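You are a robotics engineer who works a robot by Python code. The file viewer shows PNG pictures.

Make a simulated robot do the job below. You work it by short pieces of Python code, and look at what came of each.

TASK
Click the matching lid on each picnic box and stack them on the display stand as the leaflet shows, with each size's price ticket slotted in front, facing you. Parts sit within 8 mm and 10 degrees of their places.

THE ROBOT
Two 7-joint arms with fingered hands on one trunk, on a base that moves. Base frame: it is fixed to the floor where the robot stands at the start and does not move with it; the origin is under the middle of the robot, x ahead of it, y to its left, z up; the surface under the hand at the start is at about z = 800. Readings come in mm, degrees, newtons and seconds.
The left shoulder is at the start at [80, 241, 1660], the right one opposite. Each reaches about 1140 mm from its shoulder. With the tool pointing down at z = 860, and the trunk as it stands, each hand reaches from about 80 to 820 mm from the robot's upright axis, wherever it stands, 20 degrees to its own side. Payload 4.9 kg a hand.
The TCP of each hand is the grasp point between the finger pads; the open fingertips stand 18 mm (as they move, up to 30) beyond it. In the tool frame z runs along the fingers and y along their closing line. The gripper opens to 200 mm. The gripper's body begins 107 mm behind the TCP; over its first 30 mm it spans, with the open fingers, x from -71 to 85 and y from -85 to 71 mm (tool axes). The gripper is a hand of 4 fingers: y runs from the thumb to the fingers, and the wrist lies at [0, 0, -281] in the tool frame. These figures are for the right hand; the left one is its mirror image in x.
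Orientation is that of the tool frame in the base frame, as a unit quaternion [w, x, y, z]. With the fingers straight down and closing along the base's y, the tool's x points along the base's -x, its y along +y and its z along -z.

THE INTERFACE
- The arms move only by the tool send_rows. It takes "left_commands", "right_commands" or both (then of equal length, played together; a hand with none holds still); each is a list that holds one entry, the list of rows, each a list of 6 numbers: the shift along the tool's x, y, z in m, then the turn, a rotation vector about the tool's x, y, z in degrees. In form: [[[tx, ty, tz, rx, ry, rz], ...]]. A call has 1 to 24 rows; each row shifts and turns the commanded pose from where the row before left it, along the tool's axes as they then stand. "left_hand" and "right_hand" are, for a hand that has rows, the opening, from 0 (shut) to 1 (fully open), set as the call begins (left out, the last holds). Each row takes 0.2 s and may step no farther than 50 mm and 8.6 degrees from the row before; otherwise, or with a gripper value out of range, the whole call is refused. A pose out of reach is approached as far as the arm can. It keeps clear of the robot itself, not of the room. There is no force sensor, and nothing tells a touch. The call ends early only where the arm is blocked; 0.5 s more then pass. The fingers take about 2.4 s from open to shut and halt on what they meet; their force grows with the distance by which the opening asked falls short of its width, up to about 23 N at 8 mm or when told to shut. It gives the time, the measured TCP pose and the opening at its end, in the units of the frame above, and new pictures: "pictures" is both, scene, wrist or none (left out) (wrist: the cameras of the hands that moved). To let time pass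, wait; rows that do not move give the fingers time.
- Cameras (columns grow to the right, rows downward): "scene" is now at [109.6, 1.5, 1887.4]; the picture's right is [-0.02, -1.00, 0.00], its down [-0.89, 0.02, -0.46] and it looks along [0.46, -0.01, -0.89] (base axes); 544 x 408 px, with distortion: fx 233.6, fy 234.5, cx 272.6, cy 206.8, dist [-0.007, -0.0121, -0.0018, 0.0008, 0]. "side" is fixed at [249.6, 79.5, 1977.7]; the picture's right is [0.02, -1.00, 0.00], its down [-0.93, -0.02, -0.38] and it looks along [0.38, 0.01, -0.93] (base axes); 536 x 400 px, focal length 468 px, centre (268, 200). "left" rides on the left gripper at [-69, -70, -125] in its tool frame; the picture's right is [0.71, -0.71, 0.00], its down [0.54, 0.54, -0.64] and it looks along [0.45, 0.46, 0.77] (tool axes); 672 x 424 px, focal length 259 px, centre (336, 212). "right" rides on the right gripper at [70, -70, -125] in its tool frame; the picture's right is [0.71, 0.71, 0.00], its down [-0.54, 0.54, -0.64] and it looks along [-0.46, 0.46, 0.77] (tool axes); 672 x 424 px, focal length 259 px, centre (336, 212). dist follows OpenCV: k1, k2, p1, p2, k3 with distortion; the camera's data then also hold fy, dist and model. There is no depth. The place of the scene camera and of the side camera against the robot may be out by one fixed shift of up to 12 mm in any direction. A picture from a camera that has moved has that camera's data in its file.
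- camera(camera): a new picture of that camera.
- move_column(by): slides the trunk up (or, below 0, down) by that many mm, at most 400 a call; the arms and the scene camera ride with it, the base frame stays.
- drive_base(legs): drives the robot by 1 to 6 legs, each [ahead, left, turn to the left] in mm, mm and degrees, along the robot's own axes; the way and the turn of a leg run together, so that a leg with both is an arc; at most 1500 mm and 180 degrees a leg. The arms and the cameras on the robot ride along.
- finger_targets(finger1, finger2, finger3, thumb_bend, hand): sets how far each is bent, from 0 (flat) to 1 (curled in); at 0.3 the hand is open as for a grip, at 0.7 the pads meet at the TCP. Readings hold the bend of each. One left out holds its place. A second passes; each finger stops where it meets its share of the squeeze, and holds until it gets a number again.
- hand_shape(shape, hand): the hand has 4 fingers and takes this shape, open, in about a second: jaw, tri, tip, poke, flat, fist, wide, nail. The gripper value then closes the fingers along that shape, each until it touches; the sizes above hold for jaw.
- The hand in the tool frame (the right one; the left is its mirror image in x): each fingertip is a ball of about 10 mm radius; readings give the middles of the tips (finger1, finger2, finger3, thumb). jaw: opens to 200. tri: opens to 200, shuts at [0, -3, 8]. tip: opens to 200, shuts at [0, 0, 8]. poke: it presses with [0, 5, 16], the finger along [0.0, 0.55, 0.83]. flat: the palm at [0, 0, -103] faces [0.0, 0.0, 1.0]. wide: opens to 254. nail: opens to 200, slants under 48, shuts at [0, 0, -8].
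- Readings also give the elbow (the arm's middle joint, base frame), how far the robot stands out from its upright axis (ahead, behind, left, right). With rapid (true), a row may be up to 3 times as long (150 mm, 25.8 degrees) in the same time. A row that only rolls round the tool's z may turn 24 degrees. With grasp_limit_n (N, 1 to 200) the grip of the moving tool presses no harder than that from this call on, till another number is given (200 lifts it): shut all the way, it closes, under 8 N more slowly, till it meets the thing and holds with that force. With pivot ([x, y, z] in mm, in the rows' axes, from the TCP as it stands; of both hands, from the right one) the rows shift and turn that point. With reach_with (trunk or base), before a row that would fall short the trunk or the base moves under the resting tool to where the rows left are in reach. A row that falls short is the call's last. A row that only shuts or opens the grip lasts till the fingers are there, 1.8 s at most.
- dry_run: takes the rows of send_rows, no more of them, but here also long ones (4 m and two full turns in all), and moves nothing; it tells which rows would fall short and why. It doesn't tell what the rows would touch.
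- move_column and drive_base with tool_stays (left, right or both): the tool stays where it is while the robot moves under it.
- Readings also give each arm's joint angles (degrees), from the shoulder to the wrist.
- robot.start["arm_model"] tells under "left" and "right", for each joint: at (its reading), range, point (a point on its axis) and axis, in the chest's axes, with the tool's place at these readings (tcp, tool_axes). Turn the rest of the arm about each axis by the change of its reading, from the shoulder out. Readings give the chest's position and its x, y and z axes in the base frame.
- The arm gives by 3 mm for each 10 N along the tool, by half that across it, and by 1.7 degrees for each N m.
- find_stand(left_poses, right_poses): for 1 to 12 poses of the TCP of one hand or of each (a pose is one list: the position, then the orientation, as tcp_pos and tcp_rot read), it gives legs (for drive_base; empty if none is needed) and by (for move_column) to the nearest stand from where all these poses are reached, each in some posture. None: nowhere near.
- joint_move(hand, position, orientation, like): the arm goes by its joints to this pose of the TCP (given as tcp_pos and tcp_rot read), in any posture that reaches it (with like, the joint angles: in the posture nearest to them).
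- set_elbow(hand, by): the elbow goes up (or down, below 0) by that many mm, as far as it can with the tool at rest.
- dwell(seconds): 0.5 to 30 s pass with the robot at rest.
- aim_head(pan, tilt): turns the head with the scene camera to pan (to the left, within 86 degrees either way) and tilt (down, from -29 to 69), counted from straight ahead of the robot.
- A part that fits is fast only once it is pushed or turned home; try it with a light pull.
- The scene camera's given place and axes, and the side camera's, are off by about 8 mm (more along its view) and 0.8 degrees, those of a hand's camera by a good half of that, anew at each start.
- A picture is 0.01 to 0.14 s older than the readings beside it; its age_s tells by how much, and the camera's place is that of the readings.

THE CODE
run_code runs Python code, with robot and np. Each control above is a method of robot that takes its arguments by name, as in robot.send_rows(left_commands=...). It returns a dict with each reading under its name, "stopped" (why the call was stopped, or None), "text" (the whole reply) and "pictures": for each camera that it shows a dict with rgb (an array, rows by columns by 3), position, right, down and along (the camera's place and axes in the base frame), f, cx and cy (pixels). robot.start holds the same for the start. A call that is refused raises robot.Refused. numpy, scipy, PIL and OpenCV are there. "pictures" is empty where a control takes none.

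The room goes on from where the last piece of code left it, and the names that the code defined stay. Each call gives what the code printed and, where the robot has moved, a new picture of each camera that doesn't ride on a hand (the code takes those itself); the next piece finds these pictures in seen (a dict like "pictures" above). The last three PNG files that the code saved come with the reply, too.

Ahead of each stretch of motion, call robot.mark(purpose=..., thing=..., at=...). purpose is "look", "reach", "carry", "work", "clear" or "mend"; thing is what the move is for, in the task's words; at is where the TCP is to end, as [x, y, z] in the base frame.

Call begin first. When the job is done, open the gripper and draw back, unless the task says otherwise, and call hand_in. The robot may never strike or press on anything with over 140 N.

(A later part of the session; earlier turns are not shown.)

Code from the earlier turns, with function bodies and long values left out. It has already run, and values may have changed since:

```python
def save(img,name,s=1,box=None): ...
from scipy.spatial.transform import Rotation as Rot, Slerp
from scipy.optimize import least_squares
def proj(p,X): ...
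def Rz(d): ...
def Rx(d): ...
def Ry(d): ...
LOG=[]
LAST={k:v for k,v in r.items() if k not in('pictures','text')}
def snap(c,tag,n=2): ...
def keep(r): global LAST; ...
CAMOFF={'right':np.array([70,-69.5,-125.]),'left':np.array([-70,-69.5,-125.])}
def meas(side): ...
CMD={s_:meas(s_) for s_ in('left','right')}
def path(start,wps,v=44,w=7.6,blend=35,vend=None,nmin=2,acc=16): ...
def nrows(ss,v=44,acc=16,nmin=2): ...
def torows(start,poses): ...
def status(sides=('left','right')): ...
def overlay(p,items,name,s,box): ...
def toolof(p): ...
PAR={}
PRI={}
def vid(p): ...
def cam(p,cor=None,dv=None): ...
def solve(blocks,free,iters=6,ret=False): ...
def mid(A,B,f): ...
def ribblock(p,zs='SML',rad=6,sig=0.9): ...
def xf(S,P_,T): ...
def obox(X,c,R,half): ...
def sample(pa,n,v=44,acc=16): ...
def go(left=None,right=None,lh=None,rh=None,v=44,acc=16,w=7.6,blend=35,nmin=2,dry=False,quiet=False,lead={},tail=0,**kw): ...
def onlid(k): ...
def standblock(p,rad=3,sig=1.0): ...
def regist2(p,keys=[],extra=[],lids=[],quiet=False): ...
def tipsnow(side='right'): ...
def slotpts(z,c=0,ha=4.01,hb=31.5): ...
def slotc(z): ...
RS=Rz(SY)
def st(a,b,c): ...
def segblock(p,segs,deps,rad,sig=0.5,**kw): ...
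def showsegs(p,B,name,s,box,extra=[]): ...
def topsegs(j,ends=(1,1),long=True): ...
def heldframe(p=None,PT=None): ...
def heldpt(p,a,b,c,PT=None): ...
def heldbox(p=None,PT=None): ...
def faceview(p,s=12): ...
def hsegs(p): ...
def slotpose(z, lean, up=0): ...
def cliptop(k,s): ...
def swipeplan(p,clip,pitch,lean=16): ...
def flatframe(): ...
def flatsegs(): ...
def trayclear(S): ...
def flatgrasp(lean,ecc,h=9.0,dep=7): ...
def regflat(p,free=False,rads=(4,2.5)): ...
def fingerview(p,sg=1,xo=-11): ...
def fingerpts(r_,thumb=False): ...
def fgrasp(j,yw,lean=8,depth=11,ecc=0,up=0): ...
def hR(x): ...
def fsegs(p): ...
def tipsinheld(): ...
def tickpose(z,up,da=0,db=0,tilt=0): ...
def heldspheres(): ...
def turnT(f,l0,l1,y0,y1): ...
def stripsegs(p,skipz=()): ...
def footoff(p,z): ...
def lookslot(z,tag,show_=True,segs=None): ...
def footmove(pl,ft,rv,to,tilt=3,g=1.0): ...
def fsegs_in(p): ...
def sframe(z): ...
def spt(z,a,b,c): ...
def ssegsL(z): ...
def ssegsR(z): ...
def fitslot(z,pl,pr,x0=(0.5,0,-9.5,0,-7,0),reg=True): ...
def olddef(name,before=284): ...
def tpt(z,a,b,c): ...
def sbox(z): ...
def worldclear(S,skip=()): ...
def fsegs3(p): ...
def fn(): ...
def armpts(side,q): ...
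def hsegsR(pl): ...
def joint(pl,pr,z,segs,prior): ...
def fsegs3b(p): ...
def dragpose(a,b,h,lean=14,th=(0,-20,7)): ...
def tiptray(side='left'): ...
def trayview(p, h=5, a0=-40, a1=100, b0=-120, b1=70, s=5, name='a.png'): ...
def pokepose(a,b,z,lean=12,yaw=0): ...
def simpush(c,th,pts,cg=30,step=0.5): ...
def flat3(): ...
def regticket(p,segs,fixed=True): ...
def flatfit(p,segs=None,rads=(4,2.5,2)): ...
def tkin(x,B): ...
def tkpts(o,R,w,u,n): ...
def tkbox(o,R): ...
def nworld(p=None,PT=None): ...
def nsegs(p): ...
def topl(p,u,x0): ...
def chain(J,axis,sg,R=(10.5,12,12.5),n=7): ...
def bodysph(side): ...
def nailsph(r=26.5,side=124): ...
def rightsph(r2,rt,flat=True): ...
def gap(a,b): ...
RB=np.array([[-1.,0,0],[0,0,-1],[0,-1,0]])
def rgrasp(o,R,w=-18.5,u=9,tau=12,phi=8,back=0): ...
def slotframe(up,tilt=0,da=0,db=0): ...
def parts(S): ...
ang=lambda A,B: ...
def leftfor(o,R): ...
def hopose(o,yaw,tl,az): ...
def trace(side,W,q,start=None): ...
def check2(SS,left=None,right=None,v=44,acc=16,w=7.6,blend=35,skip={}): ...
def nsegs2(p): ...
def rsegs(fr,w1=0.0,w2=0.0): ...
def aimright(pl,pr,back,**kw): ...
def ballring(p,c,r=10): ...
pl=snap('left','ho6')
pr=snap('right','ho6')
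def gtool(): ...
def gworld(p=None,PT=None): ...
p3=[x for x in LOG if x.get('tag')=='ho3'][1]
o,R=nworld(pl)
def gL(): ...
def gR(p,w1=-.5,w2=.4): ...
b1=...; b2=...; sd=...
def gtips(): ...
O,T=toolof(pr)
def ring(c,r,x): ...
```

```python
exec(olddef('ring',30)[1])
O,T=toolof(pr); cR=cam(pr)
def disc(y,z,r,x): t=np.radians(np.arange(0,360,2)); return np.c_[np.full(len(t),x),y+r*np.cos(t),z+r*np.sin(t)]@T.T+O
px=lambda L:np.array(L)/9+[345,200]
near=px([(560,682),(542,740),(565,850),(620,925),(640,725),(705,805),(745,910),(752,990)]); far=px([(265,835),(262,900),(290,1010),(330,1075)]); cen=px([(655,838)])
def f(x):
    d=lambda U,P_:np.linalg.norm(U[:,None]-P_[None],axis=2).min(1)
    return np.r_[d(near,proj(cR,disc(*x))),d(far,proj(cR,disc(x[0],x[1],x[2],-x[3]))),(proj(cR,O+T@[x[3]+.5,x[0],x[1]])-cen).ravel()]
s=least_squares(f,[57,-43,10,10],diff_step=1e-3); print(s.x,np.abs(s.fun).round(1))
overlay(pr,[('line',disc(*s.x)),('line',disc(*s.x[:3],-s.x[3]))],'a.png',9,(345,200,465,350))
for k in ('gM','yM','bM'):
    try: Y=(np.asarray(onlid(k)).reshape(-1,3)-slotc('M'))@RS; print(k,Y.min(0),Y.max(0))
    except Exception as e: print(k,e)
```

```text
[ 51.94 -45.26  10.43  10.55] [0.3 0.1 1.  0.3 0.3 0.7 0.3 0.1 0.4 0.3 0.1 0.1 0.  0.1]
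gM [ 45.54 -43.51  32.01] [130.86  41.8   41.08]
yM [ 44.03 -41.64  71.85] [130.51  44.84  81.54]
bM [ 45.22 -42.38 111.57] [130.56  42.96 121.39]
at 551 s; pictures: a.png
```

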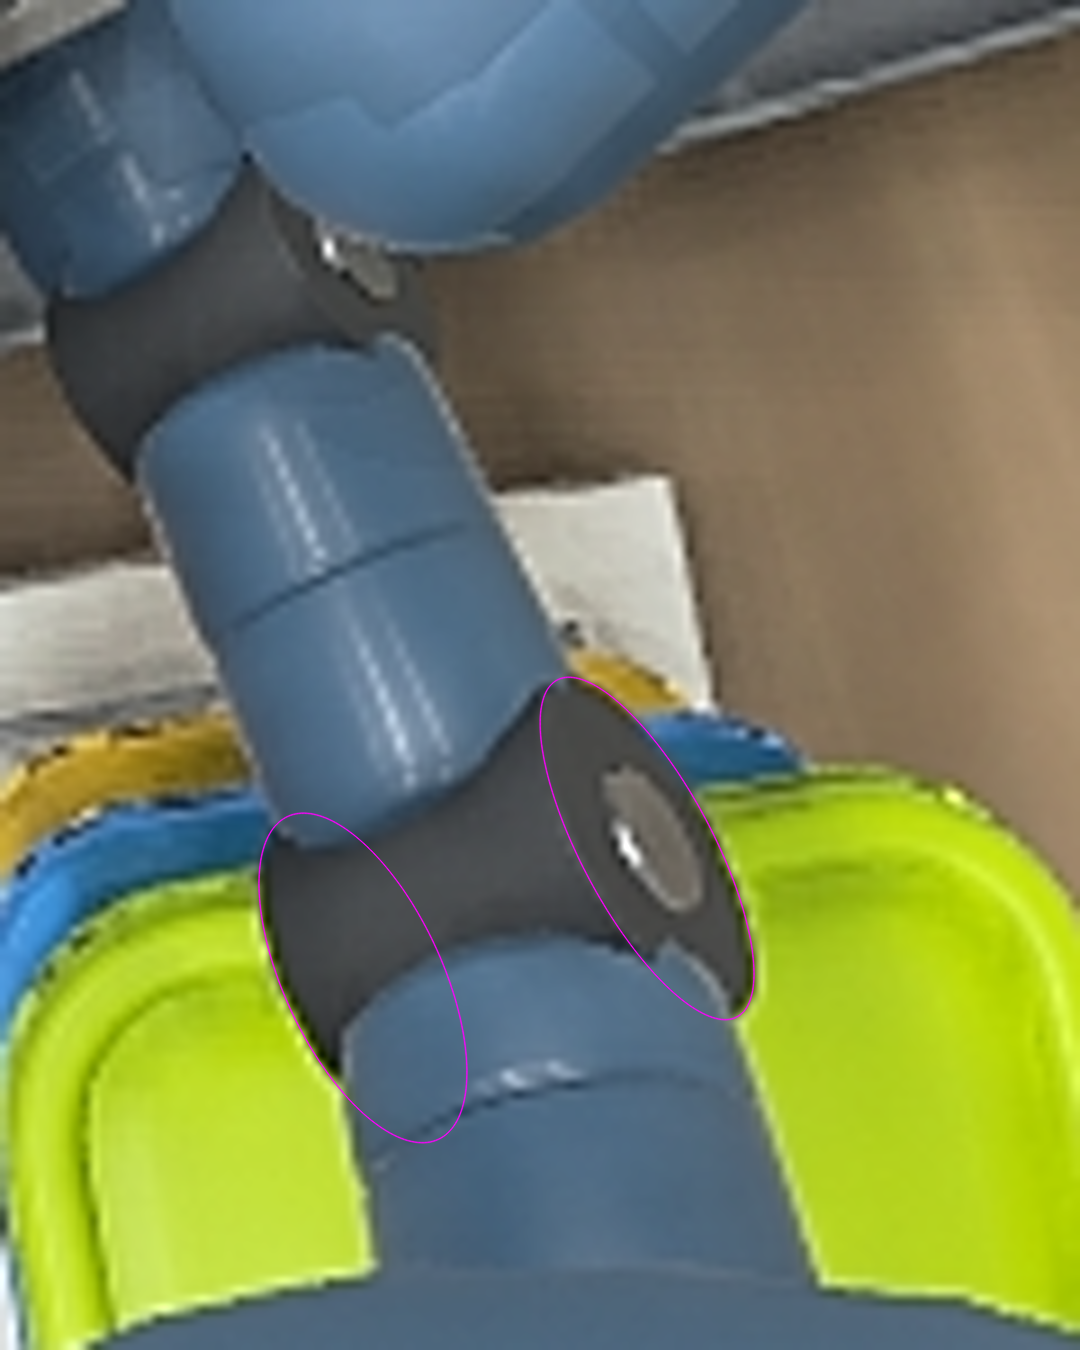

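```python
def holdsph(r2=15.3,k2=52,rt=4):
    F2=[[r2,9],[r2+17,-12],[k2,-45.3],[57,-115]]; FT=[[rt,7],[rt+21,-12],[54+max(rt-8,0)*.7,-46],[57,-115]]
    TU=[[35,-39],[58,-26],[93,-55],[57,-115]]; FL=[[141,-10],[133,-35],[108,-65],[57,-115]]
    return np.vstack([chain(F2,1,1,(10,10.5,11)),chain(FT,1,-1,(10,11,12)),chain(TU,0,1,(11,11,11)),chain(FL,0,-1,(11,11,11)),bodysph('right')])
def gpose(up,tilt=5,da=0,db=0):
    """right tool pose with the ticket's foot centre at (da,db,up) from the slot's mouth"""
    o,R=slotframe(up,tilt,da,db); og,Rg=gtool(); T=R@Rg.T; return o-T@og,T
LIDM=np.vstack([np.asarray(onlid(k)).reshape(-1,3) for k in('gM','yM','bM')])
def lidgap(S):
    Y=(S[:,:3]-slotc('M'))@RS; out=[]
    for a0,z0,z1 in((45.5,32,41),(44,71.8,81.5),(45.2,111.5,121.4)):
        out.append(round(float((obox(Y,np.array([a0+40,0,(z0+z1)/2]),np.eye(3),np.array([40,42,(z1-z0)/2]))-S[:,3]).min()),1))
    return out
for tilt in(3,5,7):
    print(tilt,[(up,lidgap(xf(holdsph(),*gpose(up,tilt,1.0)))) for up in(25,15,0,-11.4)],parts(xf(holdsph(),*gpose(-11.4,tilt,1.0))),'open',lidgap(xf(holdsph(16,57,15),*gpose(-11.4,tilt,1.0))),parts(xf(holdsph(16,57,15),*gpose(-11.4,tilt,1.0)))['stand'])
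PI,TI=gpose(12,5); print(PI,ang(TI,CMD['right'][1]))
def losclear(c,X,S):
    d=X-c; L=np.linalg.norm(d); d/=L; t=np.clip((S[:,:3]-c)@d,25,L-6); return float((np.linalg.norm(c+t[:,None]*d-S[:,:3],axis=1)-S[:,3]).min())
RCL=Rot.from_rotvec(np.radians([-37.95,15.68,-43.08])).as_matrix()
SLo=nailsph(33.5,146); SRi=xf(holdsph(),*gpose(5,5)); P0,T0=CMD['left']
print('camera now',RS.T@(P0+T0@CAMOFF['left']-slotc('M')))
tg=[slotc('M')+RS@x for x in([0,30,0],[0,30,5],[0,0,2])]
rng=np.random.default_rng(1); res=[]
for i in range(12000):
    T=Rot.from_rotvec(rng.normal(0,.35,3)).as_matrix()@T0
    c=slotc('M')+RS@[rng.uniform(-25,35),rng.uniform(260,430),rng.uniform(150,330)]; P_=c-T@CAMOFF['left']
    Y=(tg[0]-c)@(T@RCL); u=Y[:2]/Y[2]*259
    if Y[2]<0 or abs(u[0])>280 or abs(u[1])>175: continue
    S=xf(SLo,P_,T); v1=min(losclear(c,x,S[:84]) for x in tg); v2=min(losclear(c,x,SRi) for x in tg[:2])
    if v1<10 or v2<4: continue
    res.append((max(ang(T,T0),np.linalg.norm(P_-P0)/5.8)+np.linalg.norm(c-tg[0])*.1,P_,T,c,u,v1,v2))
res.sort(key=lambda x:x[0]); k=0; CAND=[]
for s_,P_,T,c,u,v1,v2 in res:
    S=xf(SLo,P_,T); wc=worldclear(S); g_=gap(S,SRi)[0]
    if wc[0]<25 or g_<40: continue
    CAND.append((P_,T)); print(k,round(s_),P_.round(),round(ang(T,T0)),(RS.T@(c-slotc('M'))).round(),u.round(),round(v1),round(v2),wc,g_,'retreat in tool',(T0.T@(P_-P0)).round()); k+=1
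    if k>9: break
```

```text
3 [(25, [29.0, 11.5, 2.5]), (15, [24.8, 8.9, 3.0]), (0, [18.3, 4.5, 6.2]), (-11.4, [14.2, 1.3, 8.2])] {'stackM': (5.7, 'stackM'), 'others': (8.4, 'tL'), 'stand': 7.9} open [13.1, -3.5, 4.9] 5.2
5 [(25, [30.2, 13.8, 5.7]), (15, [26.3, 11.5, 5.9]), (0, [20.3, 7.7, 9.3]), (-11.4, [16.3, 4.6, 11.7])] {'stackM': (8.9, 'stackM'), 'others': (9.1, 'tL'), 'stand': 7.5} open [15.5, 0.0, 8.4] 4.5
7 [(25, [31.3, 16.1, 9.0]), (15, [27.7, 14.0, 9.1]), (0, [22.3, 10.9, 12.6]), (-11.4, [18.4, 7.9, 15.5])] {'stackM': (12.2, 'stackM'), 'others': (9.9, 'tL'), 'stand': 7.1} open [17.7, 3.5, 12.2] 3.7
[556.19 163.69 865.51] 83.45424659770336
camera now [ -9.61 261.83 322.22]
0 48 [645. 415. 955.] 9 [-23. 291. 295.] [ 168. -147.] 16 4 (27.7, 'plate') 120.3 retreat in tool [30. 35. -8.]
1 48 [644. 417. 960.] 9 [-23. 275. 301.] [ 194. -164.] 19 4 (32.7, 'plate') 115.5 retreat in tool [ 28.  33. -13.]
2 49 [706. 406. 959.] 6 [ 30. 281. 298.] [ 271. -104.] 12 15 (29.7, 'plate') 131.3 retreat in tool [-20.  47.  25.]
3 51 [646. 410. 988.] 11 [-24. 260. 327.] [ 199. -149.] 15 5 (49.5, 'plate') 114.0 retreat in tool [  9.  16. -26.]
4 51 [635. 404. 913.] 15 [ -3. 289. 254.] [ 168. -144.] 15 9 (36.9, 'plate') 102.2 retreat in tool [64. 42. 20.]
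5 51 [688. 408. 978.] 12 [-14. 274. 308.] [ 274. -105.] 13 6 (27.2, 'plate') 124.2 retreat in tool [-17.  34.   3.]
6 51 [647. 440. 955.] 10 [-23. 294. 296.] [ 244. -157.] 18 5 (31.7, 'plate') 130.9 retreat in tool [ 29.  56. -22.]
7 51 [637. 388. 897.] 18 [ 14. 262. 239.] [ 174. -172.] 22 12 (34.1, 'plate') 79.9 retreat in tool [73. 35. 40.]
8 51 [706. 374. 935.] 15 [ 34. 268. 273.] [ 219. -130.] 11 16 (30.6, 'plate') 111.5 retreat in tool [-5. 31. 59.]
9 52 [627. 395. 894.] 14 [-16. 289. 234.] [ 155. -139.] 15 7 (27.3, 'table') 87.4 retreat in tool [83. 40. 33.]
at 551 s; pictures: none, as the robot has not moved
```

```python
def opensph(r=106):
    J=[[r,9],[r+6,-16],[96,-52],[57,-115]]; K=[[146,-13],[136,-37],[110,-66],[57,-115]]
    return np.vstack([chain(J,1,1),chain(J,1,-1),chain(K,0,1),chain(K,0,-1),bodysph('left')])
SLf=opensph(); SRi=xf(holdsph(),*gpose(5,6.5)); P0,T0=CMD['left']
rng=np.random.default_rng(2); res=[]
for i in range(16000):
    T=Rot.from_rotvec(rng.normal(0,.4,3)).as_matrix()@T0
    c=slotc('M')+RS@[rng.uniform(-15,35),rng.uniform(280,430),rng.uniform(170,360)]; P_=c-T@CAMOFF['left']
    Y=(tg[0]-c)@(T@RCL); u=Y[:2]/Y[2]*259
    if Y[2]<0 or abs(u[0])>200 or abs(u[1])>170: continue
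    S=xf(SLf,P_,T); v1=min(losclear(c,x,S[:84]) for x in tg); v2=min(losclear(c,x,SRi) for x in tg[:2])
    if v1<8 or v2<5: continue
    res.append((max(ang(T,T0),np.linalg.norm(P_-P0)/5.8)+np.linalg.norm(c-tg[0])*.12,P_,T,c,u,v1,v2))
res.sort(key=lambda x:x[0]); k=0; CAND=[]
for s_,P_,T,c,u,v1,v2 in res:
    S=xf(SLf,P_,T); wc=worldclear(S); g_=gap(S,SRi)[0]
    if wc[0]<30 or g_<50: continue
    CAND.append((P_,T)); print(k,round(s_),P_.round(),round(ang(T,T0)),(RS.T@(c-slotc('M'))).round(),u.round(),round(v1),round(v2),wc,g_,'retreat in tool',(T0.T@(P_-P0)).round()); k+=1
    if k>11: break
```

```text
0 65 [ 660.  383. 1015.] 12 [ -9. 289. 351.] [123. -64.] 13 9 (71.3, 'plate') 86.0 retreat in tool [-18. -14. -21.]
1 65 [660. 380. 987.] 15 [-13. 300. 318.] [127. -39.] 10 8 (47.3, 'plate') 88.0 retreat in tool [-1. -3. -1.]
2 65 [686. 379. 987.] 14 [ 30. 298. 324.] [133. -65.] 10 16 (55.4, 'plate') 94.4 retreat in tool [-22.   5.  12.]
3 65 [ 668.  408. 1023.] 10 [ -6. 316. 359.] [135. -57.] 9 9 (85.1, 'plate') 115.1 retreat in tool [-30.   6. -36.]
4 66 [668. 385. 978.] 16 [ 14. 299. 315.] [122. -83.] 14 13 (46.6, 'plate') 83.0 retreat in tool [-2.  8.  6.]
5 66 [625. 381. 957.] 20 [ -4. 281. 296.] [  90. -115.] 16 9 (67.7, 'plate') 54.6 retreat in tool [45. -1. -1.]
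6 67 [623. 393. 980.] 18 [ -7. 282. 321.] [  95. -124.] 13 9 (89.4, 'plate') 67.8 retreat in tool [ 32.  -2. -24.]
7 68 [677. 364. 989.] 19 [ -1. 288. 318.] [135. -52.] 9 10 (36.9, 'plate') 75.2 retreat in tool [-15. -11.  15.]
8 68 [ 662.  382. 1016.] 15 [  2. 298. 352.] [116. -34.] 13 11 (89.3, 'plate') 81.1 retreat in tool [-21. -14. -21.]
9 68 [643. 363. 928.] 24 [  4. 284. 262.] [125. -43.] 9 11 (34.7, 'table') 63.9 retreat in tool [49.  4. 37.]
10 68 [ 668.  373. 1020.] 15 [ 23. 289. 357.] [105. -51.] 17 15 (97.1, 'plate') 93.0 retreat in tool [-28. -21. -14.]
11 68 [658. 394. 962.] 19 [ 10. 315. 298.] [123. -63.] 12 12 (51.1, 'plate') 93.3 retreat in tool [15. 18.  6.]
at 551 s; pictures: none, as the robot has not moved
```

```python
def ticksph():
    o,R=gtool(); return np.array([np.r_[o+R@[w,u,0],3.5] for w in np.linspace(-27,27,7) for u in(-17,-6,6,17)])
PLv,TLv=CAND[6]; P0,T0=CMD['left']; PR0,TR0=CMD['right']
PI,TI=gpose(14,6.5,0.5)
SH=np.vstack([holdsph(),ticksph()])
WL=[(P0-T0[:,2]*26+T0[:,0]*8,T0),(PLv-T0[:,2]*6,TLv)]
for mids in ([(PR0+T0[:,2]*24+[-6,-8,14],mid(TR0,TI,.04)),(np.array([625,265,1012.]),mid(TR0,TI,.5)),(PI+RS@[-22,8,85],mid(TR0,TI,.93))],):
    WR=mids+[(PI,TI)]
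    check2({'left':SLo,'right':SH},WL,WR,v=32,acc=8,w=6,blend=25)
    go(left=WL,right=WR,v=32,acc=8,w=6,blend=25,dry=True)
PA_={s_:path(CMD[s_],x,32,6,25) for s_,x in(('left',WL),('right',WR))}; n=nrows(PA_['right'][0],32,8)
Lp=sample(PA_['left'],8,32,8); Lp=Lp+[Lp[-1]]*(n-8); Rp=sample(PA_['right'],n,32,8)
for i in range(n):
    a_=xf(SLo,*Lp[i]); b_=xf(SH,*Rp[i]); print(i,Rp[i][0].round(),gap(a_,b_),worldclear(b_),worldclear(a_),lidgap(b_))
```

```text
19 rows {'left': (37.9, 'plate', 0.5), 'right': (11.9, 'stackM', 19), 'hands': (4.4, (21, 121), 0.5)}
19 rows: in reach
0 [ 679.  358. 1012.] (9.8, (21, 125)) (56.3, 'stackL') (40.5, 'plate') [180.9, 157.7, 122.3]
1 [ 680.  346. 1011.] (16.4, (23, 29)) (53.3, 'stackL') (47.0, 'plate') [166.3, 146.0, 120.0]
2 [ 676.  334. 1011.] (16.7, (30, 35)) (47.0, 'stackL') (56.6, 'plate') [150.6, 131.0, 115.6]
3 [ 667.  322. 1011.] (15.3, (31, 35)) (38.3, 'stackL') (67.7, 'plate') [136.7, 115.2, 102.3]
4 [ 658.  310. 1011.] (17.9, (31, 35)) (30.0, 'stackL') (78.5, 'plate') [126.7, 102.0, 89.9]
5 [ 649.  298. 1012.] (24.3, (31, 35)) (23.4, 'stackL') (86.6, 'plate') [121.5, 93.7, 79.0]
6 [ 640.  285. 1012.] (33.6, (31, 35)) (21.5, 'stackL') (92.0, 'plate') [121.3, 91.1, 73.1]
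7 [ 631.  273. 1012.] (44.9, (31, 35)) (23.4, 'stackL') (94.7, 'plate') [124.8, 92.9, 71.9]
8 [ 620.  260. 1008.] (58.5, (31, 35)) (24.5, 'stackL') (94.7, 'plate') [121.2, 91.5, 71.7]
9 [606. 246. 999.] (56.7, (28, 51)) (24.0, 'stackL') (94.7, 'plate') [106.4, 75.1, 57.7]
10 [591. 232. 989.] (47.5, (29, 55)) (25.8, 'stackL') (94.7, 'plate') [95.5, 63.9, 49.6]
11 [577. 217. 979.] (42.1, (28, 55)) (30.0, 'stackL') (94.7, 'plate') [90.3, 60.7, 48.0]
12 [562. 203. 969.] (47.3, (28, 55)) (40.1, 'stackL') (94.7, 'plate') [88.4, 61.0, 42.4]
13 [548. 188. 959.] (62.5, (28, 55)) (49.1, 'stackM') (94.7, 'plate') [87.7, 63.0, 45.0]
14 [540. 177. 943.] (80.6, (28, 55)) (44.7, 'stackM') (94.7, 'plate') [79.1, 58.1, 41.6]
15 [546. 171. 913.] (97.3, (28, 58)) (30.0, 'stackM') (94.7, 'plate') [58.2, 39.0, 26.8]
16 [551. 168. 890.] (99.8, (28, 84)) (19.2, 'stackM') (94.7, 'plate') [42.4, 24.5, 15.9]
17 [554. 165. 875.] (103.0, (28, 84)) (13.7, 'stackM') (94.7, 'plate') [32.1, 17.1, 10.5]
18 [556. 164. 867.] (105.3, (28, 84)) (11.9, 'stackM') (94.7, 'plate') [27.5, 13.7, 8.9]
at 551 s; pictures: scene, side
```

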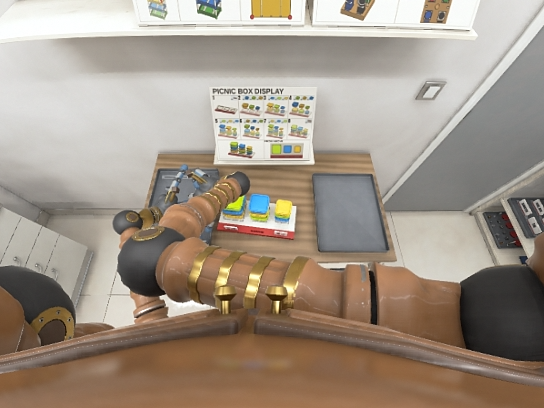

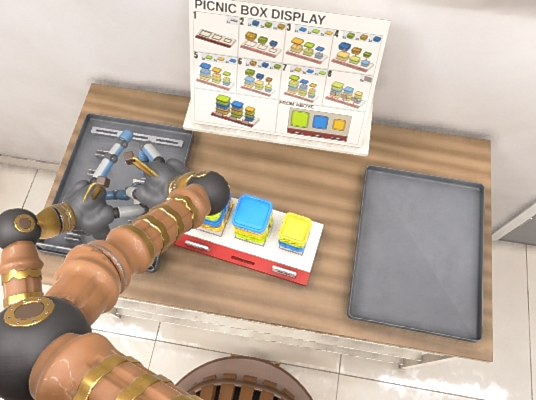

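```python
def play(PS,**kw):
    n=max(len(x) for x in PS.values()); PS={s_:x+[x[-1]]*(n-len(x)) for s_,x in PS.items()}
    RW={s_:torows(CMD[s_],x) for s_,x in PS.items()}; assert n<=24
    r=keep(robot.send_rows(**{s_+'_commands':[rw] for s_,rw in RW.items()},**kw))
    for s_ in PS: CMD[s_]=meas(s_) if r['stopped'] else PS[s_][-1]
    if r['stopped']: print('STOPPED',r['text'])
    status(list(PS))
PI,TI=gpose(15,6.5,-1.5); WR[-1]=(PI,TI)
pa=path(CMD['right'],WR,32,6,25); n=nrows(pa[0],32,8); Rp=sample(pa,n,32,8)
Lp=sample(path(CMD['left'],WL,32,6,25),8,32,8)
robot.mark(purpose='carry',thing='MEDIUM price ticket',at=[float(x) for x in PI])
play({'left':Lp,'right':Rp})
pl=snap('left','sm1'); pr=snap('right','sm1'); save(pl['rgb'],'a.png',2); save(pr['rgb'],'b.png',2)
```

```text
left t 559.5 pos [619.8 394.1 984.5] err [ 0.21 -2.59  0.29] rot err [ 0.2  -0.42 -0.18] w 47.6 nail bend [0.0, 0.65, 0.0, 0.55] 
   tips [[-146.0, 0.0, -13.3], [0.0, 33.5, -8.1], [143.6, -0.6, -11.1], [-0.5, -33.2, -7.8]] q [-38.4, -15.9, 59.8, 106.1, 56.1, -88.2, 68.9] chest z 1610.3
right t 559.5 pos [555.2 163.9 866. ] err [ 1.36 -0.51 -2.25] rot err [-0.38 -0.15  0.04] w 42.2 fingers bend [0.75, 0.67, 0.0, 0.7] 
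   tips [[34.9, 0.0, -38.6], [-0.7, 15.3, 9.5], [-140.6, 0.9, -10.2], [0.8, -4.0, 6.7]] q [-81.2, 4.0, 35.0, 87.5, -22.1, -86.4, 50.0] chest z 1610.3
at 560 s; pictures: scene, side, a.png, b.png
```

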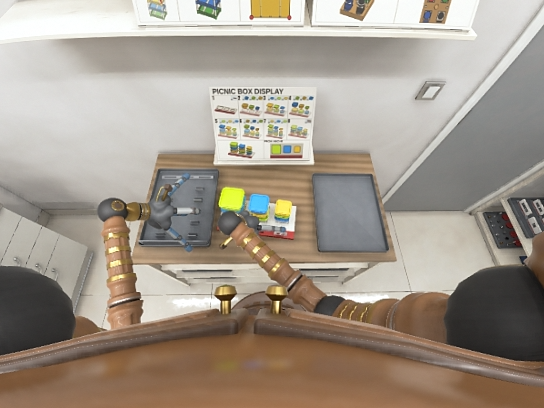

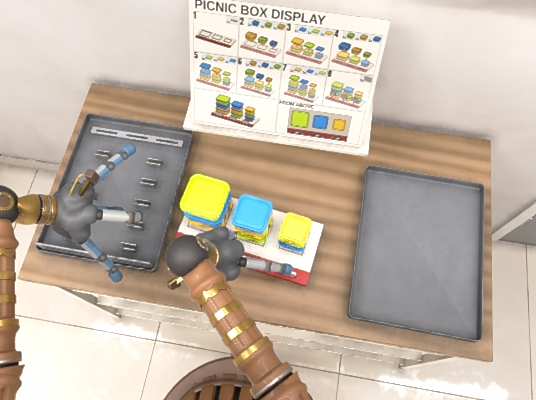

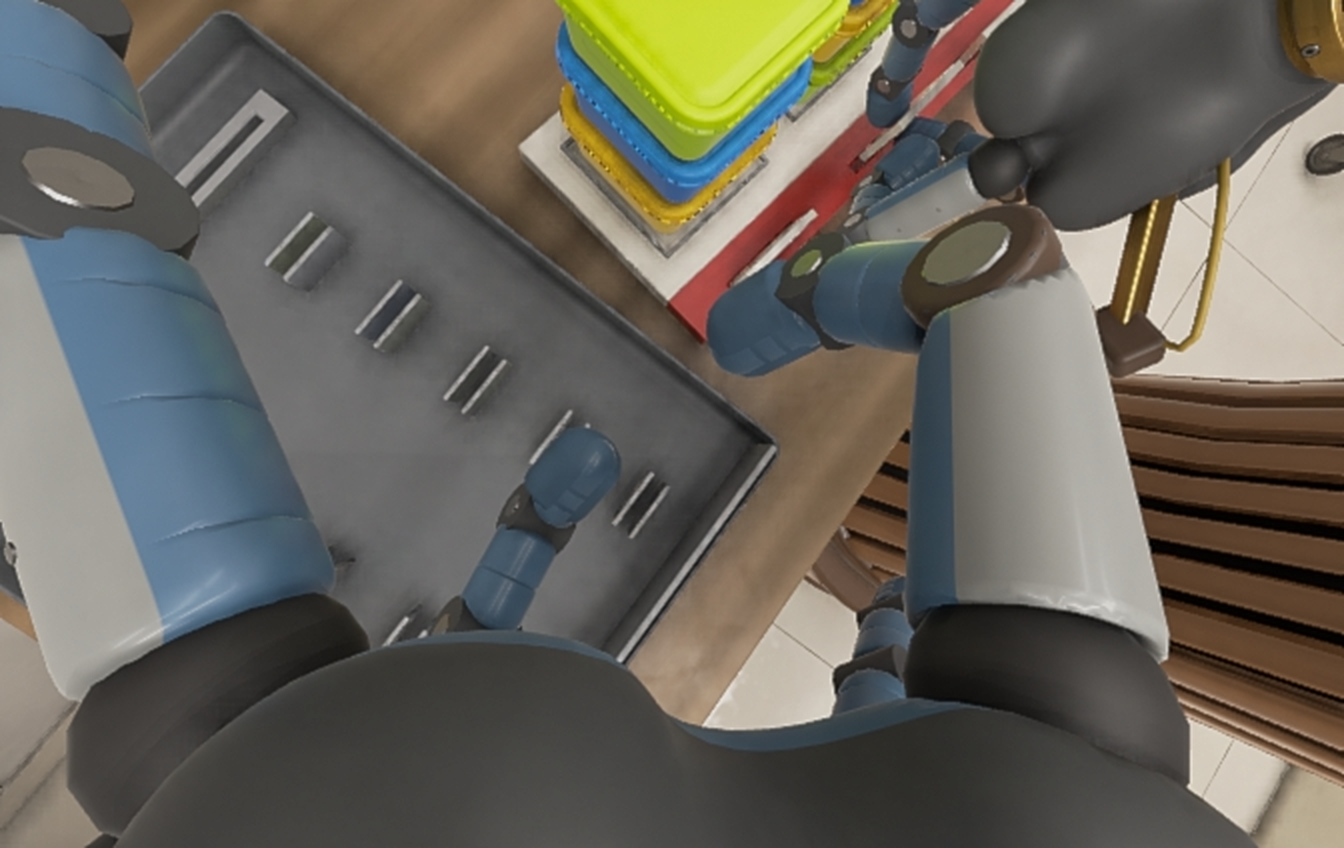

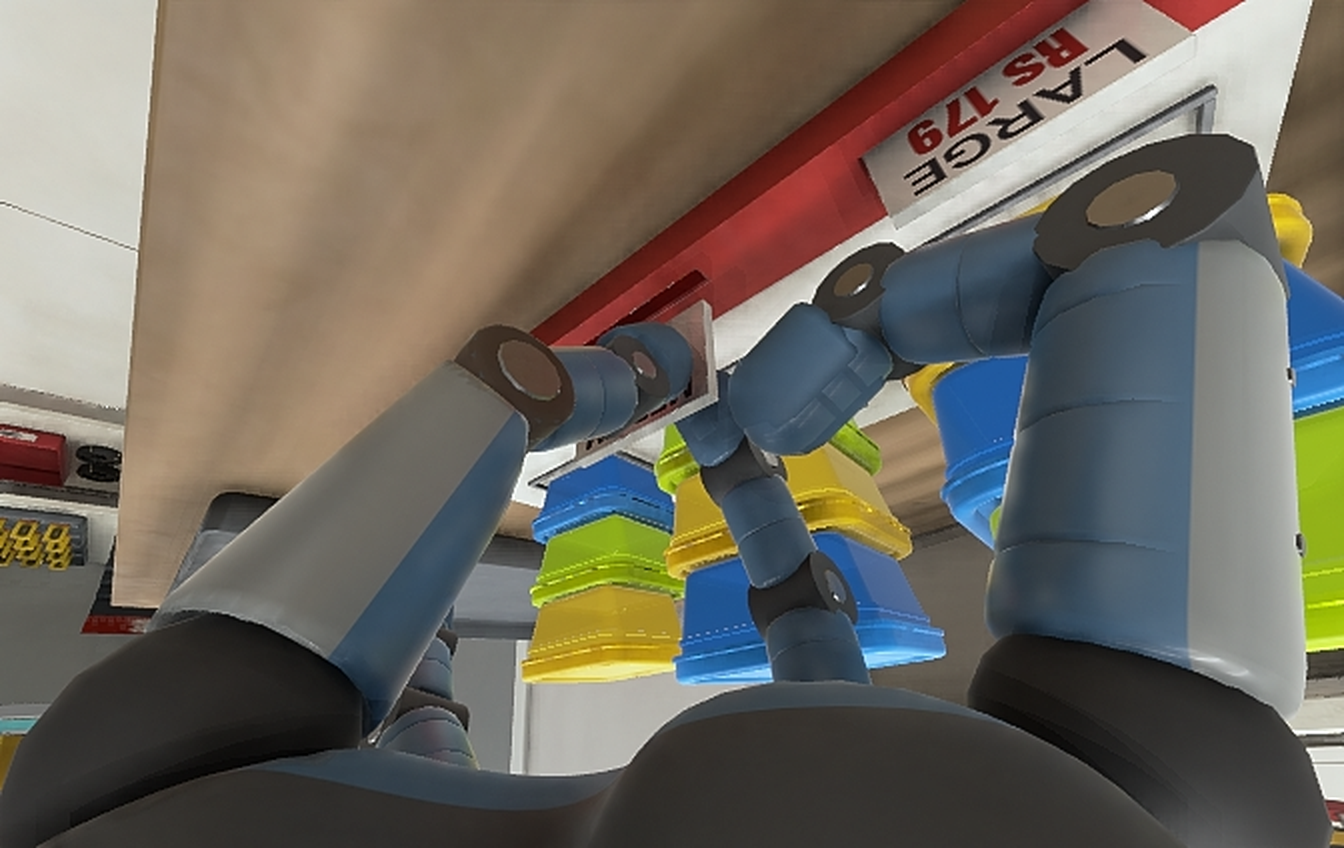

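```python
sp=PAR['stand']; print(sp)
def stripR(p,skipM=False):
    X=slotpts('M'); c=slotc('M'); kw=dict(ch=(1,0,0),thr=3,step=2)
    L=[(st(sp[5],-175,0),st(sp[5],175,0),st(0,0,0),1,dict(ch=(0,.5,.5),thr=15,step=4,f0=0,f1=1)),
       (st(sp[6],-175,0),st(sp[6],175,0),st(0,0,0),1,dict(ch=(1,0,0),thr=2.5,step=4,f0=0.45,f1=1))]
    if not skipM: L+=[(X[0],X[1],c,-1,dict(kw,f0=.3,f1=.95)),(X[1],X[2],c,-1,dict(kw,f0=.2,f1=.8,step=.8))]
    return L
B=regist2(pl,[])
PRI[vid(pr)]=(np.zeros(6),np.array([1.5,1.5,1.5,.15,.15,.15]))
for rad in(4,2.5,1.5):
    bs=segblock(pr,lambda:stripR(pr),[],rad); sd=solve([bs],[vid(pr)],5)
print(PAR[vid(pr)],sd,np.bincount(bs[0].idx),np.median(np.abs(bs[0]())))
o,R=gworld(pr); X=tkbox(o,R)
showsegs(pr,[bs],'a.png',7,(270,90,430,250),[('line',X[[0,2,6,4]]),('line',X[[1,3,7,5]]),('line',slotpts('M'))])
overlay(pl,[('line',X[[0,2,6,4]]),('line',X[[1,3,7,5]]),('line',slotpts('M'))],'b.png',12,(400,30,490,110))
save(pl['rgb'],'c.png',12,(400,30,490,110))
def goff(p):
    o,R=gworld(p); ft=RS.T@(o-R[:,1]*20-slotc('M')); M=RS.T@R@np.array([[0,0,-1],[-1,0,0],[0,1,0.]]).T; rv=np.degrees(Rot.from_matrix(M).as_rotvec())
    print('foot from slot (a,b,up)',ft.round(2),'roll,pitch(+ top away),yaw',rv.round(2)); return ft,rv
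ft,rv=goff(pr)
```

```text
[ 648.37  124.53  816.85  -17.12   65.82  -67.91 -102.82  179.74  113.02   47.12   39.06   31.11  -90.22   31.5     4.01   15.4    -0.39   -8.12 -118.07]
dv [ 0.26  0.89 -0.53  0.11 -0.01  0.04] +- [0.43 0.52 0.66] [(51, 0.11)]
[ 1.29  1.08  0.16  0.09 -0.07 -0.14] {'dv_366': array([0.35, 0.56, 0.67, 0.11, 0.14, 0.1 ])} [72 32 24  6] 0.36451503841562793
foot from slot (a,b,up) [ 0.14  0.53 12.74] roll,pitch(+ top away),yaw [-0.37 -6.85 -0.15]
at 560 s; pictures: a.png, b.png, c.png
```

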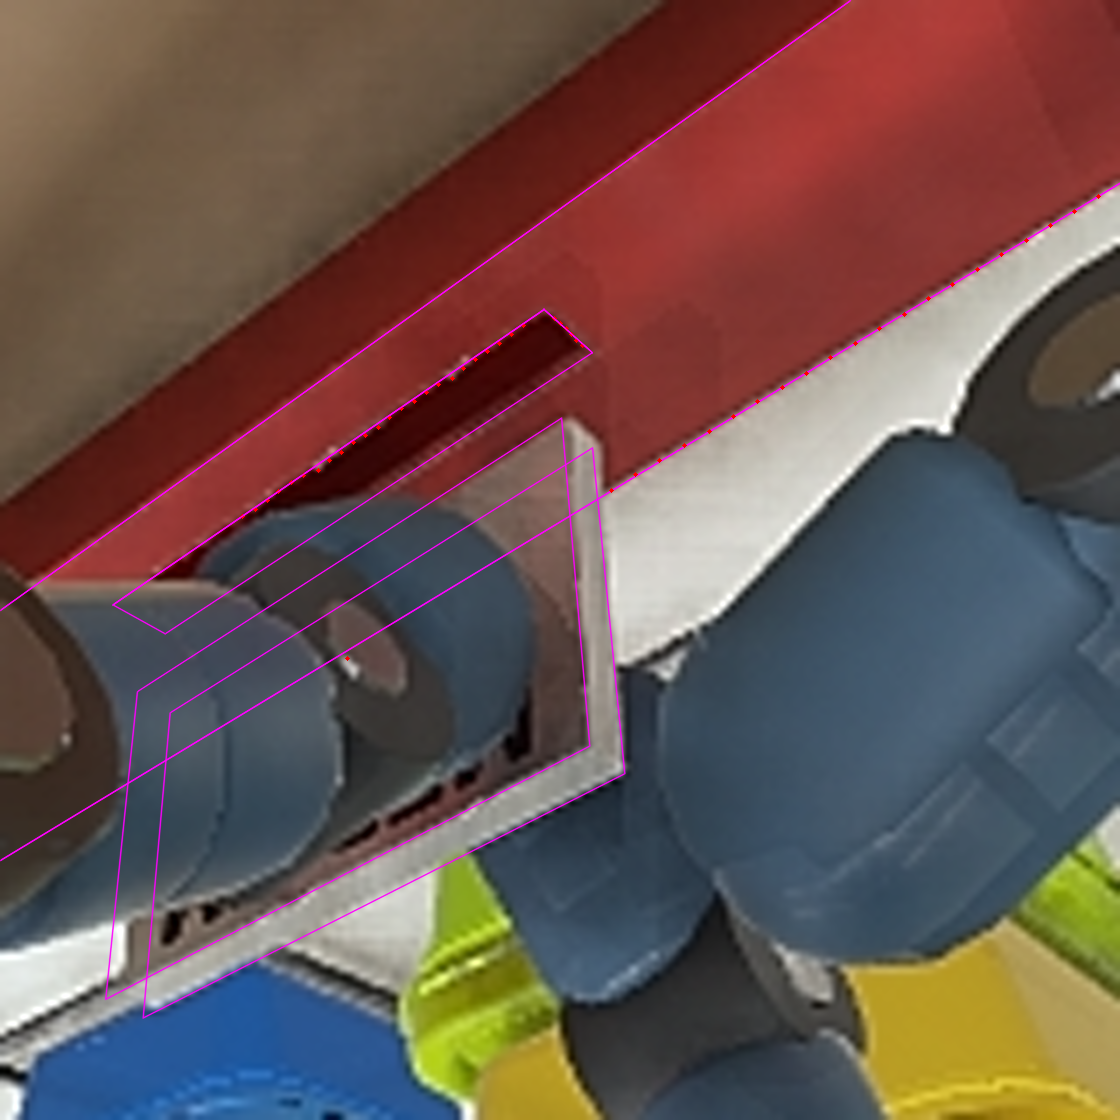

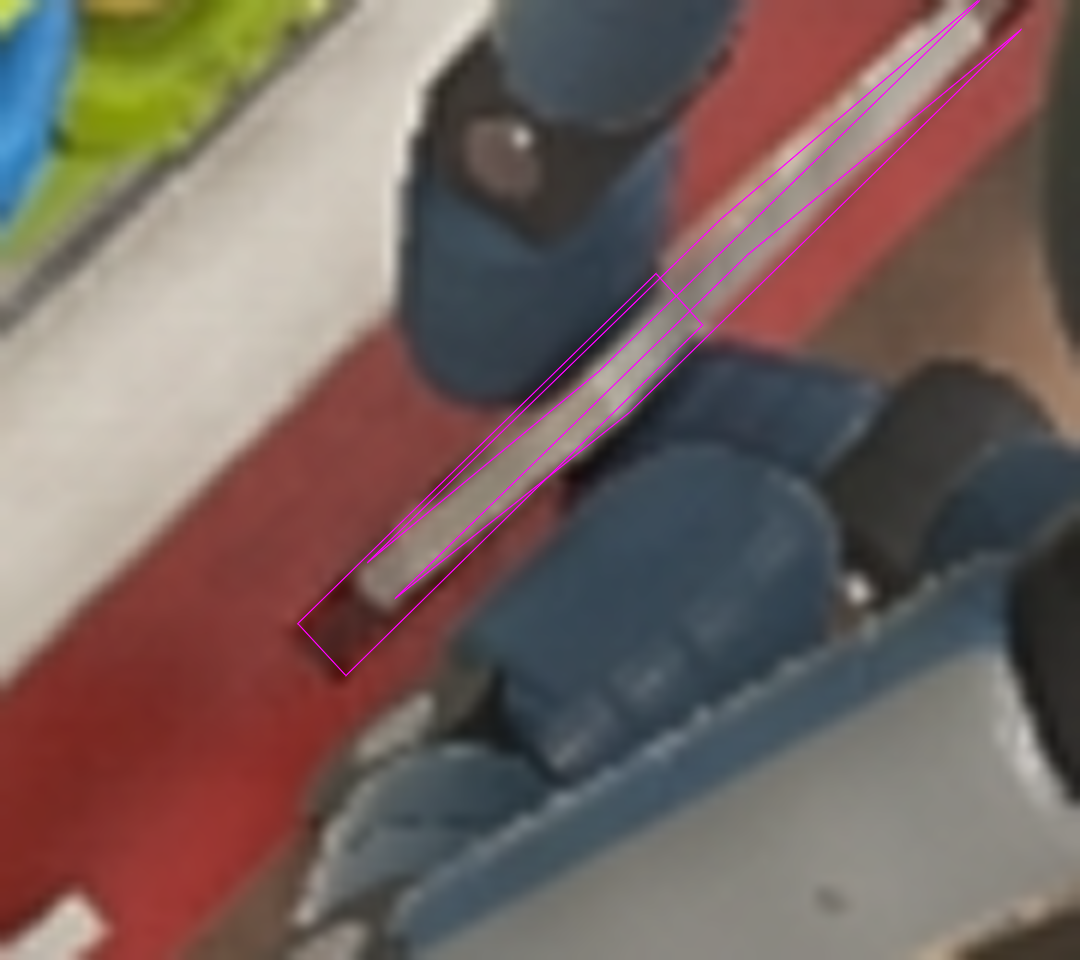

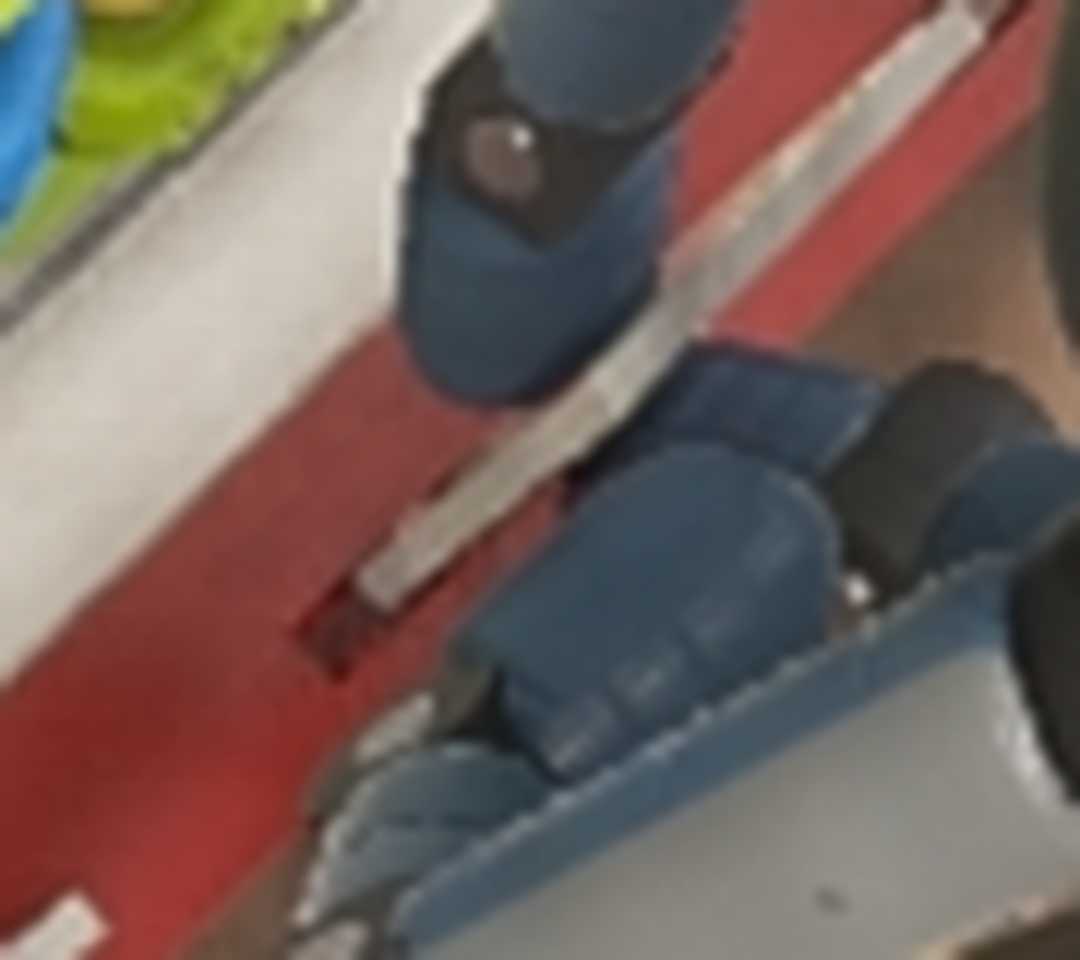

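```python
def gR2(p):
    o,R=gworld(p); f=lambda w,u,n:tkpts(o,R,w,u,n); c=f(0,0,0); m=dict(mask=False,step=1.2,ch=(0,.5,.5),thr=3)
    return [(f(-1,-1,1),f(-.55,-1,1),c,1,dict(m,thr=2)),(f(-1,-1,-1),f(-1,1,-1),c,1,dict(m,f0=.03,f1=.15,step=.7)),(f(-1,-1,-1),f(-1,1,-1),c,1,dict(m,f0=.72,f1=.95,step=.7)),
            (f(-1,1,-1),f(-.4,1,-1),c,1,m),(f(-1,-1,1),f(-1,-1,-1),c,1,dict(m,step=.5,f0=.3,f1=.7)),(f(-1,1,1),f(.9,1,1),f(0,1,0),1,dict(m,f0=.1)),
            (f(-1,-1,1),f(-1,1,1),f(-1,0,0),1,dict(m,f0=.1,f1=.9)),(f(1,1,1),f(1,.55,1),c,-1,dict(m,f0=.2,f1=.9,step=.6))]
def gL2(p):
    o,R=gworld(p); f=lambda w,u,n:tkpts(o,R,w,u,n); c=f(0,0,0); m=dict(mask=False,step=1.0,ch=(0,.5,.5),thr=3)
    return [(f(-1,-1,1),f(-1,1,1),f(-1,0,-1),1,dict(m,f1=.7)),(f(-1,-1,-1),f(-1,1,-1),f(-1,0,1),1,dict(m,f1=.7)),(f(-1,-1,1),f(-1,-1,-1),f(-1,0,0),1,dict(m,step=.4,f0=.3,f1=.7)),
            (f(-1,1,1),f(1,1,1),f(0,1,-1),1,dict(m,f0=.35,f1=.9)),(f(1,-.2,-1),f(1,1,-1),f(1,0,1),1,dict(m,f0=.1,f1=.8))]
def slotL(p):
    X=slotpts('M'); c=slotc('M'); kw=dict(ch=(1,0,0),thr=2,step=.6)
    return [(X[1],X[2],c,-1,dict(kw,f0=.25,f1=.75))]
def jointM(pl,pr,gsig=(1,1,1,1.5,1,1.5),useslot=True,R2=gR2,L2=gL2):
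    PRI['g']=(PAR['g'].copy(),np.array(gsig,float)); PRI[vid(pl)]=(np.zeros(6),np.array([1.2,1.2,1.2,.15,.15,.15]))
    for rad in(2.5,1.5,1.2):
        B=[segblock(pr,lambda:stripR(pr,not useslot),[],rad),segblock(pr,lambda:R2(pr),['g'],rad),segblock(pl,lambda:L2(pr),['g',vid(pr)],min(rad,2),sig=.4),standblock(pl,2.5),ribblock(pl,rad=2)]
        if useslot: B.append(segblock(pl,lambda:slotL(pl),[],1.5))
        B=[b for b in B if b]; sd=solve(B,['g',vid(pr),vid(pl)],5)
    print('g',PAR['g'],'dvR',PAR[vid(pr)],'dvL',PAR[vid(pl)],[(len(b[0].e),float(np.median(np.abs(b[0]())).round(2))) for b in B])
    showsegs(pr,B,'a.png',8,(275,110,385,250),[('line',slotpts('M'))]); showsegs(pl,B,'b.png',12,(400,25,495,110),[('line',slotpts('M'))])
    return goff(pr)
ft,rv=jointM(pl,pr,(2,2,2,2,1.5,2)); gtips()
```

```text
g [-15.76   2.12  22.1   11.19   9.26   2.5 ] dvR [ 0.69  1.26  1.06  0.24 -0.1  -0.13] dvL [ 0.07 -0.22 -0.89  0.02 -0.01 -0.06] [(114, 0.28), (148, 0.15), (70, 0.18), (44, 0.12), (4, 0.07)]
foot from slot (a,b,up) [ 1.1   1.27 12.22] roll,pitch(+ top away),yaw [ 0.75 -7.06  1.26]
tips in ticket (w,u,n) [array([-17.8,  12.1,  -9.8]), array([-18.3,  11. ,   9.7])]
at 560 s; pictures: a.png, b.png
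```

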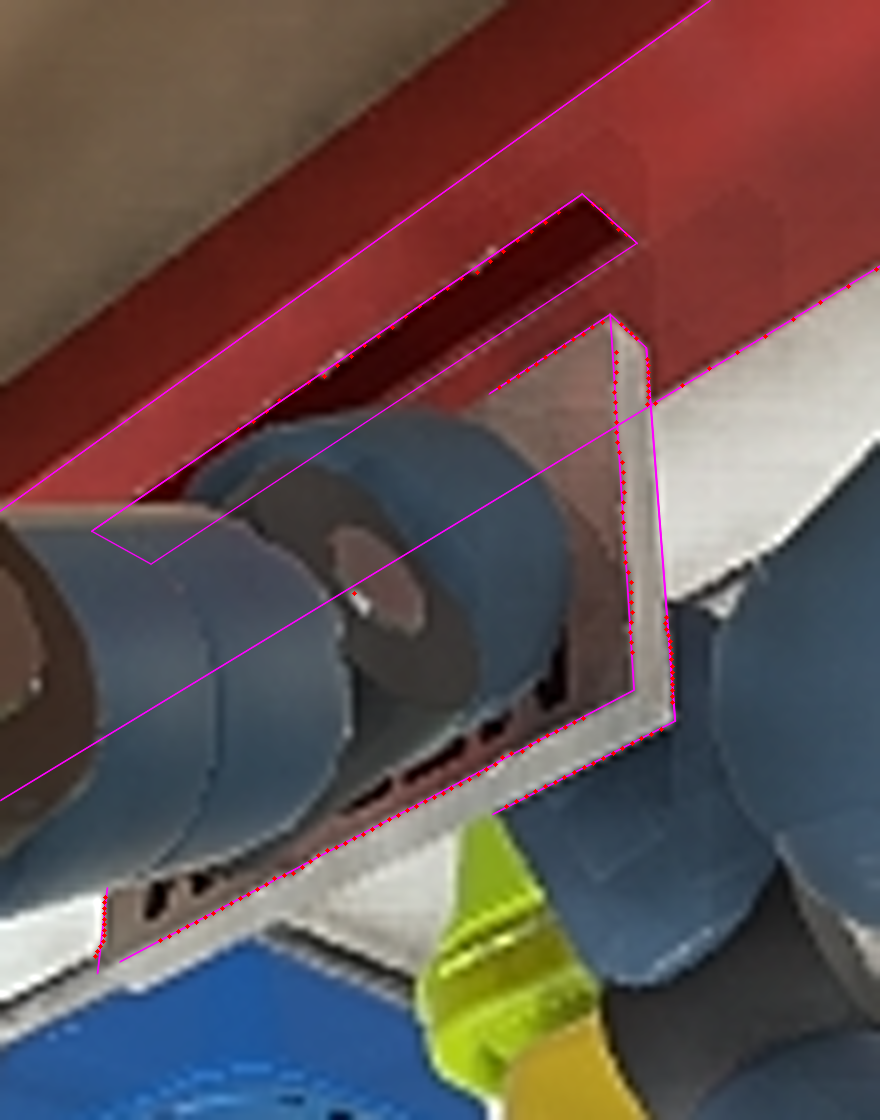

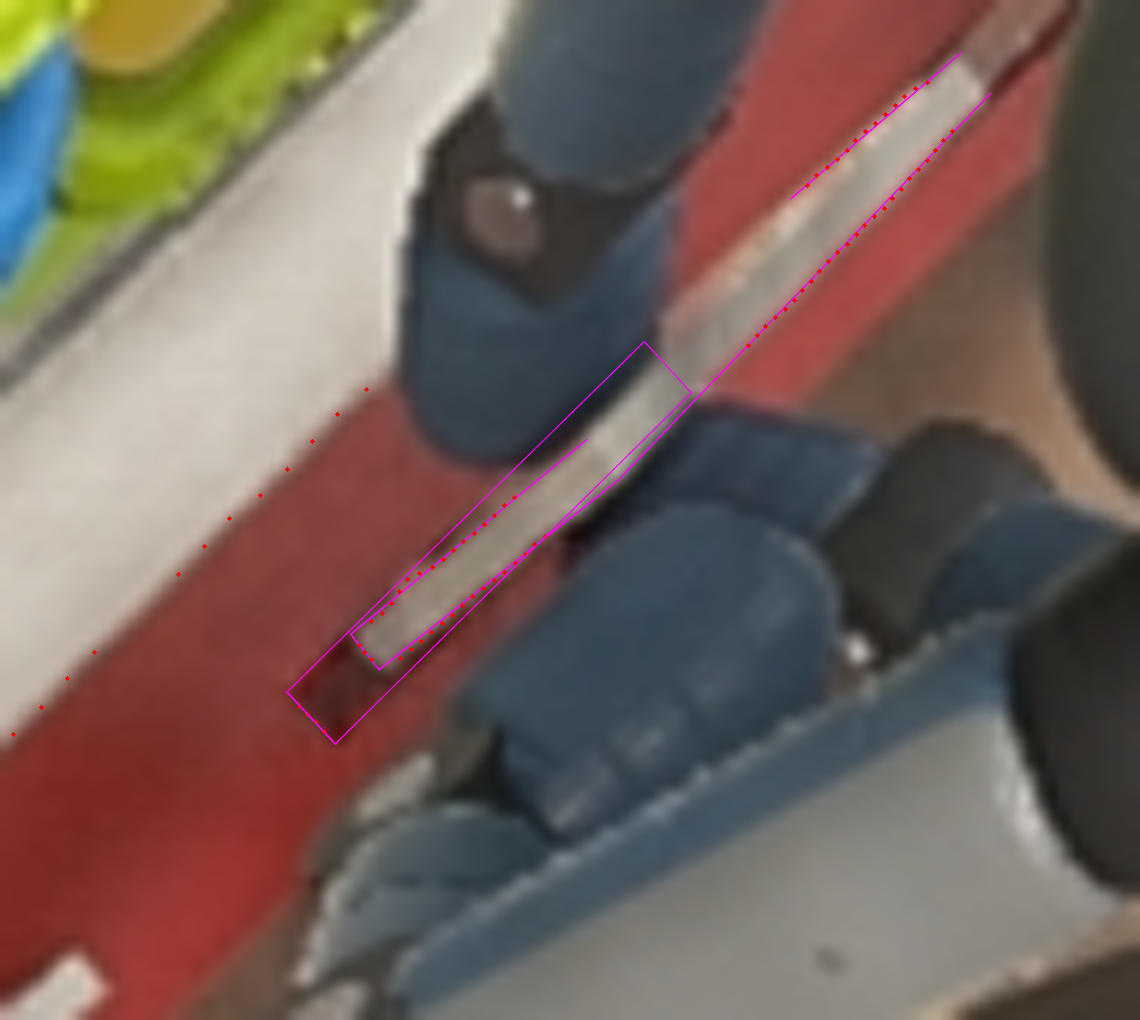

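```python
def gmove(pr,ft,rv,to,tilt=6.5,g=1.0):
    O,T=toolof(pr); o,R=gworld(pr); F=o-R[:,1]*20; p0,T0=CMD['right']
    dR=RS@Rot.from_rotvec(np.radians(np.array([0,-tilt,0])-rv)).as_matrix()@RS.T
    return p0+g*RS@(np.array(to)-ft)+(dR-np.eye(3))@(O-F),dR@T0
P1,T1=gmove(pr,ft,rv,(-0.2,0,2.8)); print(P1-CMD['right'][0],ang(T1,CMD['right'][1]))
robot.mark(purpose='carry',thing='MEDIUM price ticket',at=[float(x) for x in P1])
go(right=[(P1,T1)],v=5,acc=3)
pl=snap('left','sm2'); pr=snap('right','sm2')
def regR(pr,skipM=False):
    PRI[vid(pr)]=(np.zeros(6),np.array([1.5,1.5,1.5,.15,.15,.15]))
    for rad in(4,2.5):
        bs=segblock(pr,lambda:stripR(pr,skipM),[],rad); sd=solve([bs],[vid(pr)],5)
regist2(pl,[],quiet=True); regR(pr)
ft,rv=jointM(pl,pr,(.3,.3,.3,.4,.4,.4))
```

```text
[-0.66 -0.34 -9.55] 1.5663286088157542
right t 560.5 pos [553.1 163.4 857.5] err [-0.08 -0.67 -1.2 ] rot err [-0.43 -0.28  0.24] w 42.2 fingers bend [0.75, 0.67, 0.0, 0.7] 
   tips [[34.9, 0.0, -38.6], [-0.7, 15.3, 9.5], [-140.6, 0.9, -10.2], [0.8, -4.0, 6.7]] q [-80.9, 4.8, 35.0, 85.6, -22.6, -86.2, 50.8] chest z 1610.3
g [-15.69   2.06  22.02  11.19   9.27   2.44] dvR [ 1.8   0.49  1.62  0.09 -0.   -0.17] dvL [ 0.17  0.63 -0.09  0.03  0.06  0.13] [(96, 0.39), (148, 0.16), (67, 0.27), (50, 0.15), (4, 0.28)]
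foot from slot (a,b,up) [-0.41 -0.48  3.73] roll,pitch(+ top away),yaw [-0.07 -6.36  0.38]
at 561 s; pictures: scene, side, a.png, b.png
```

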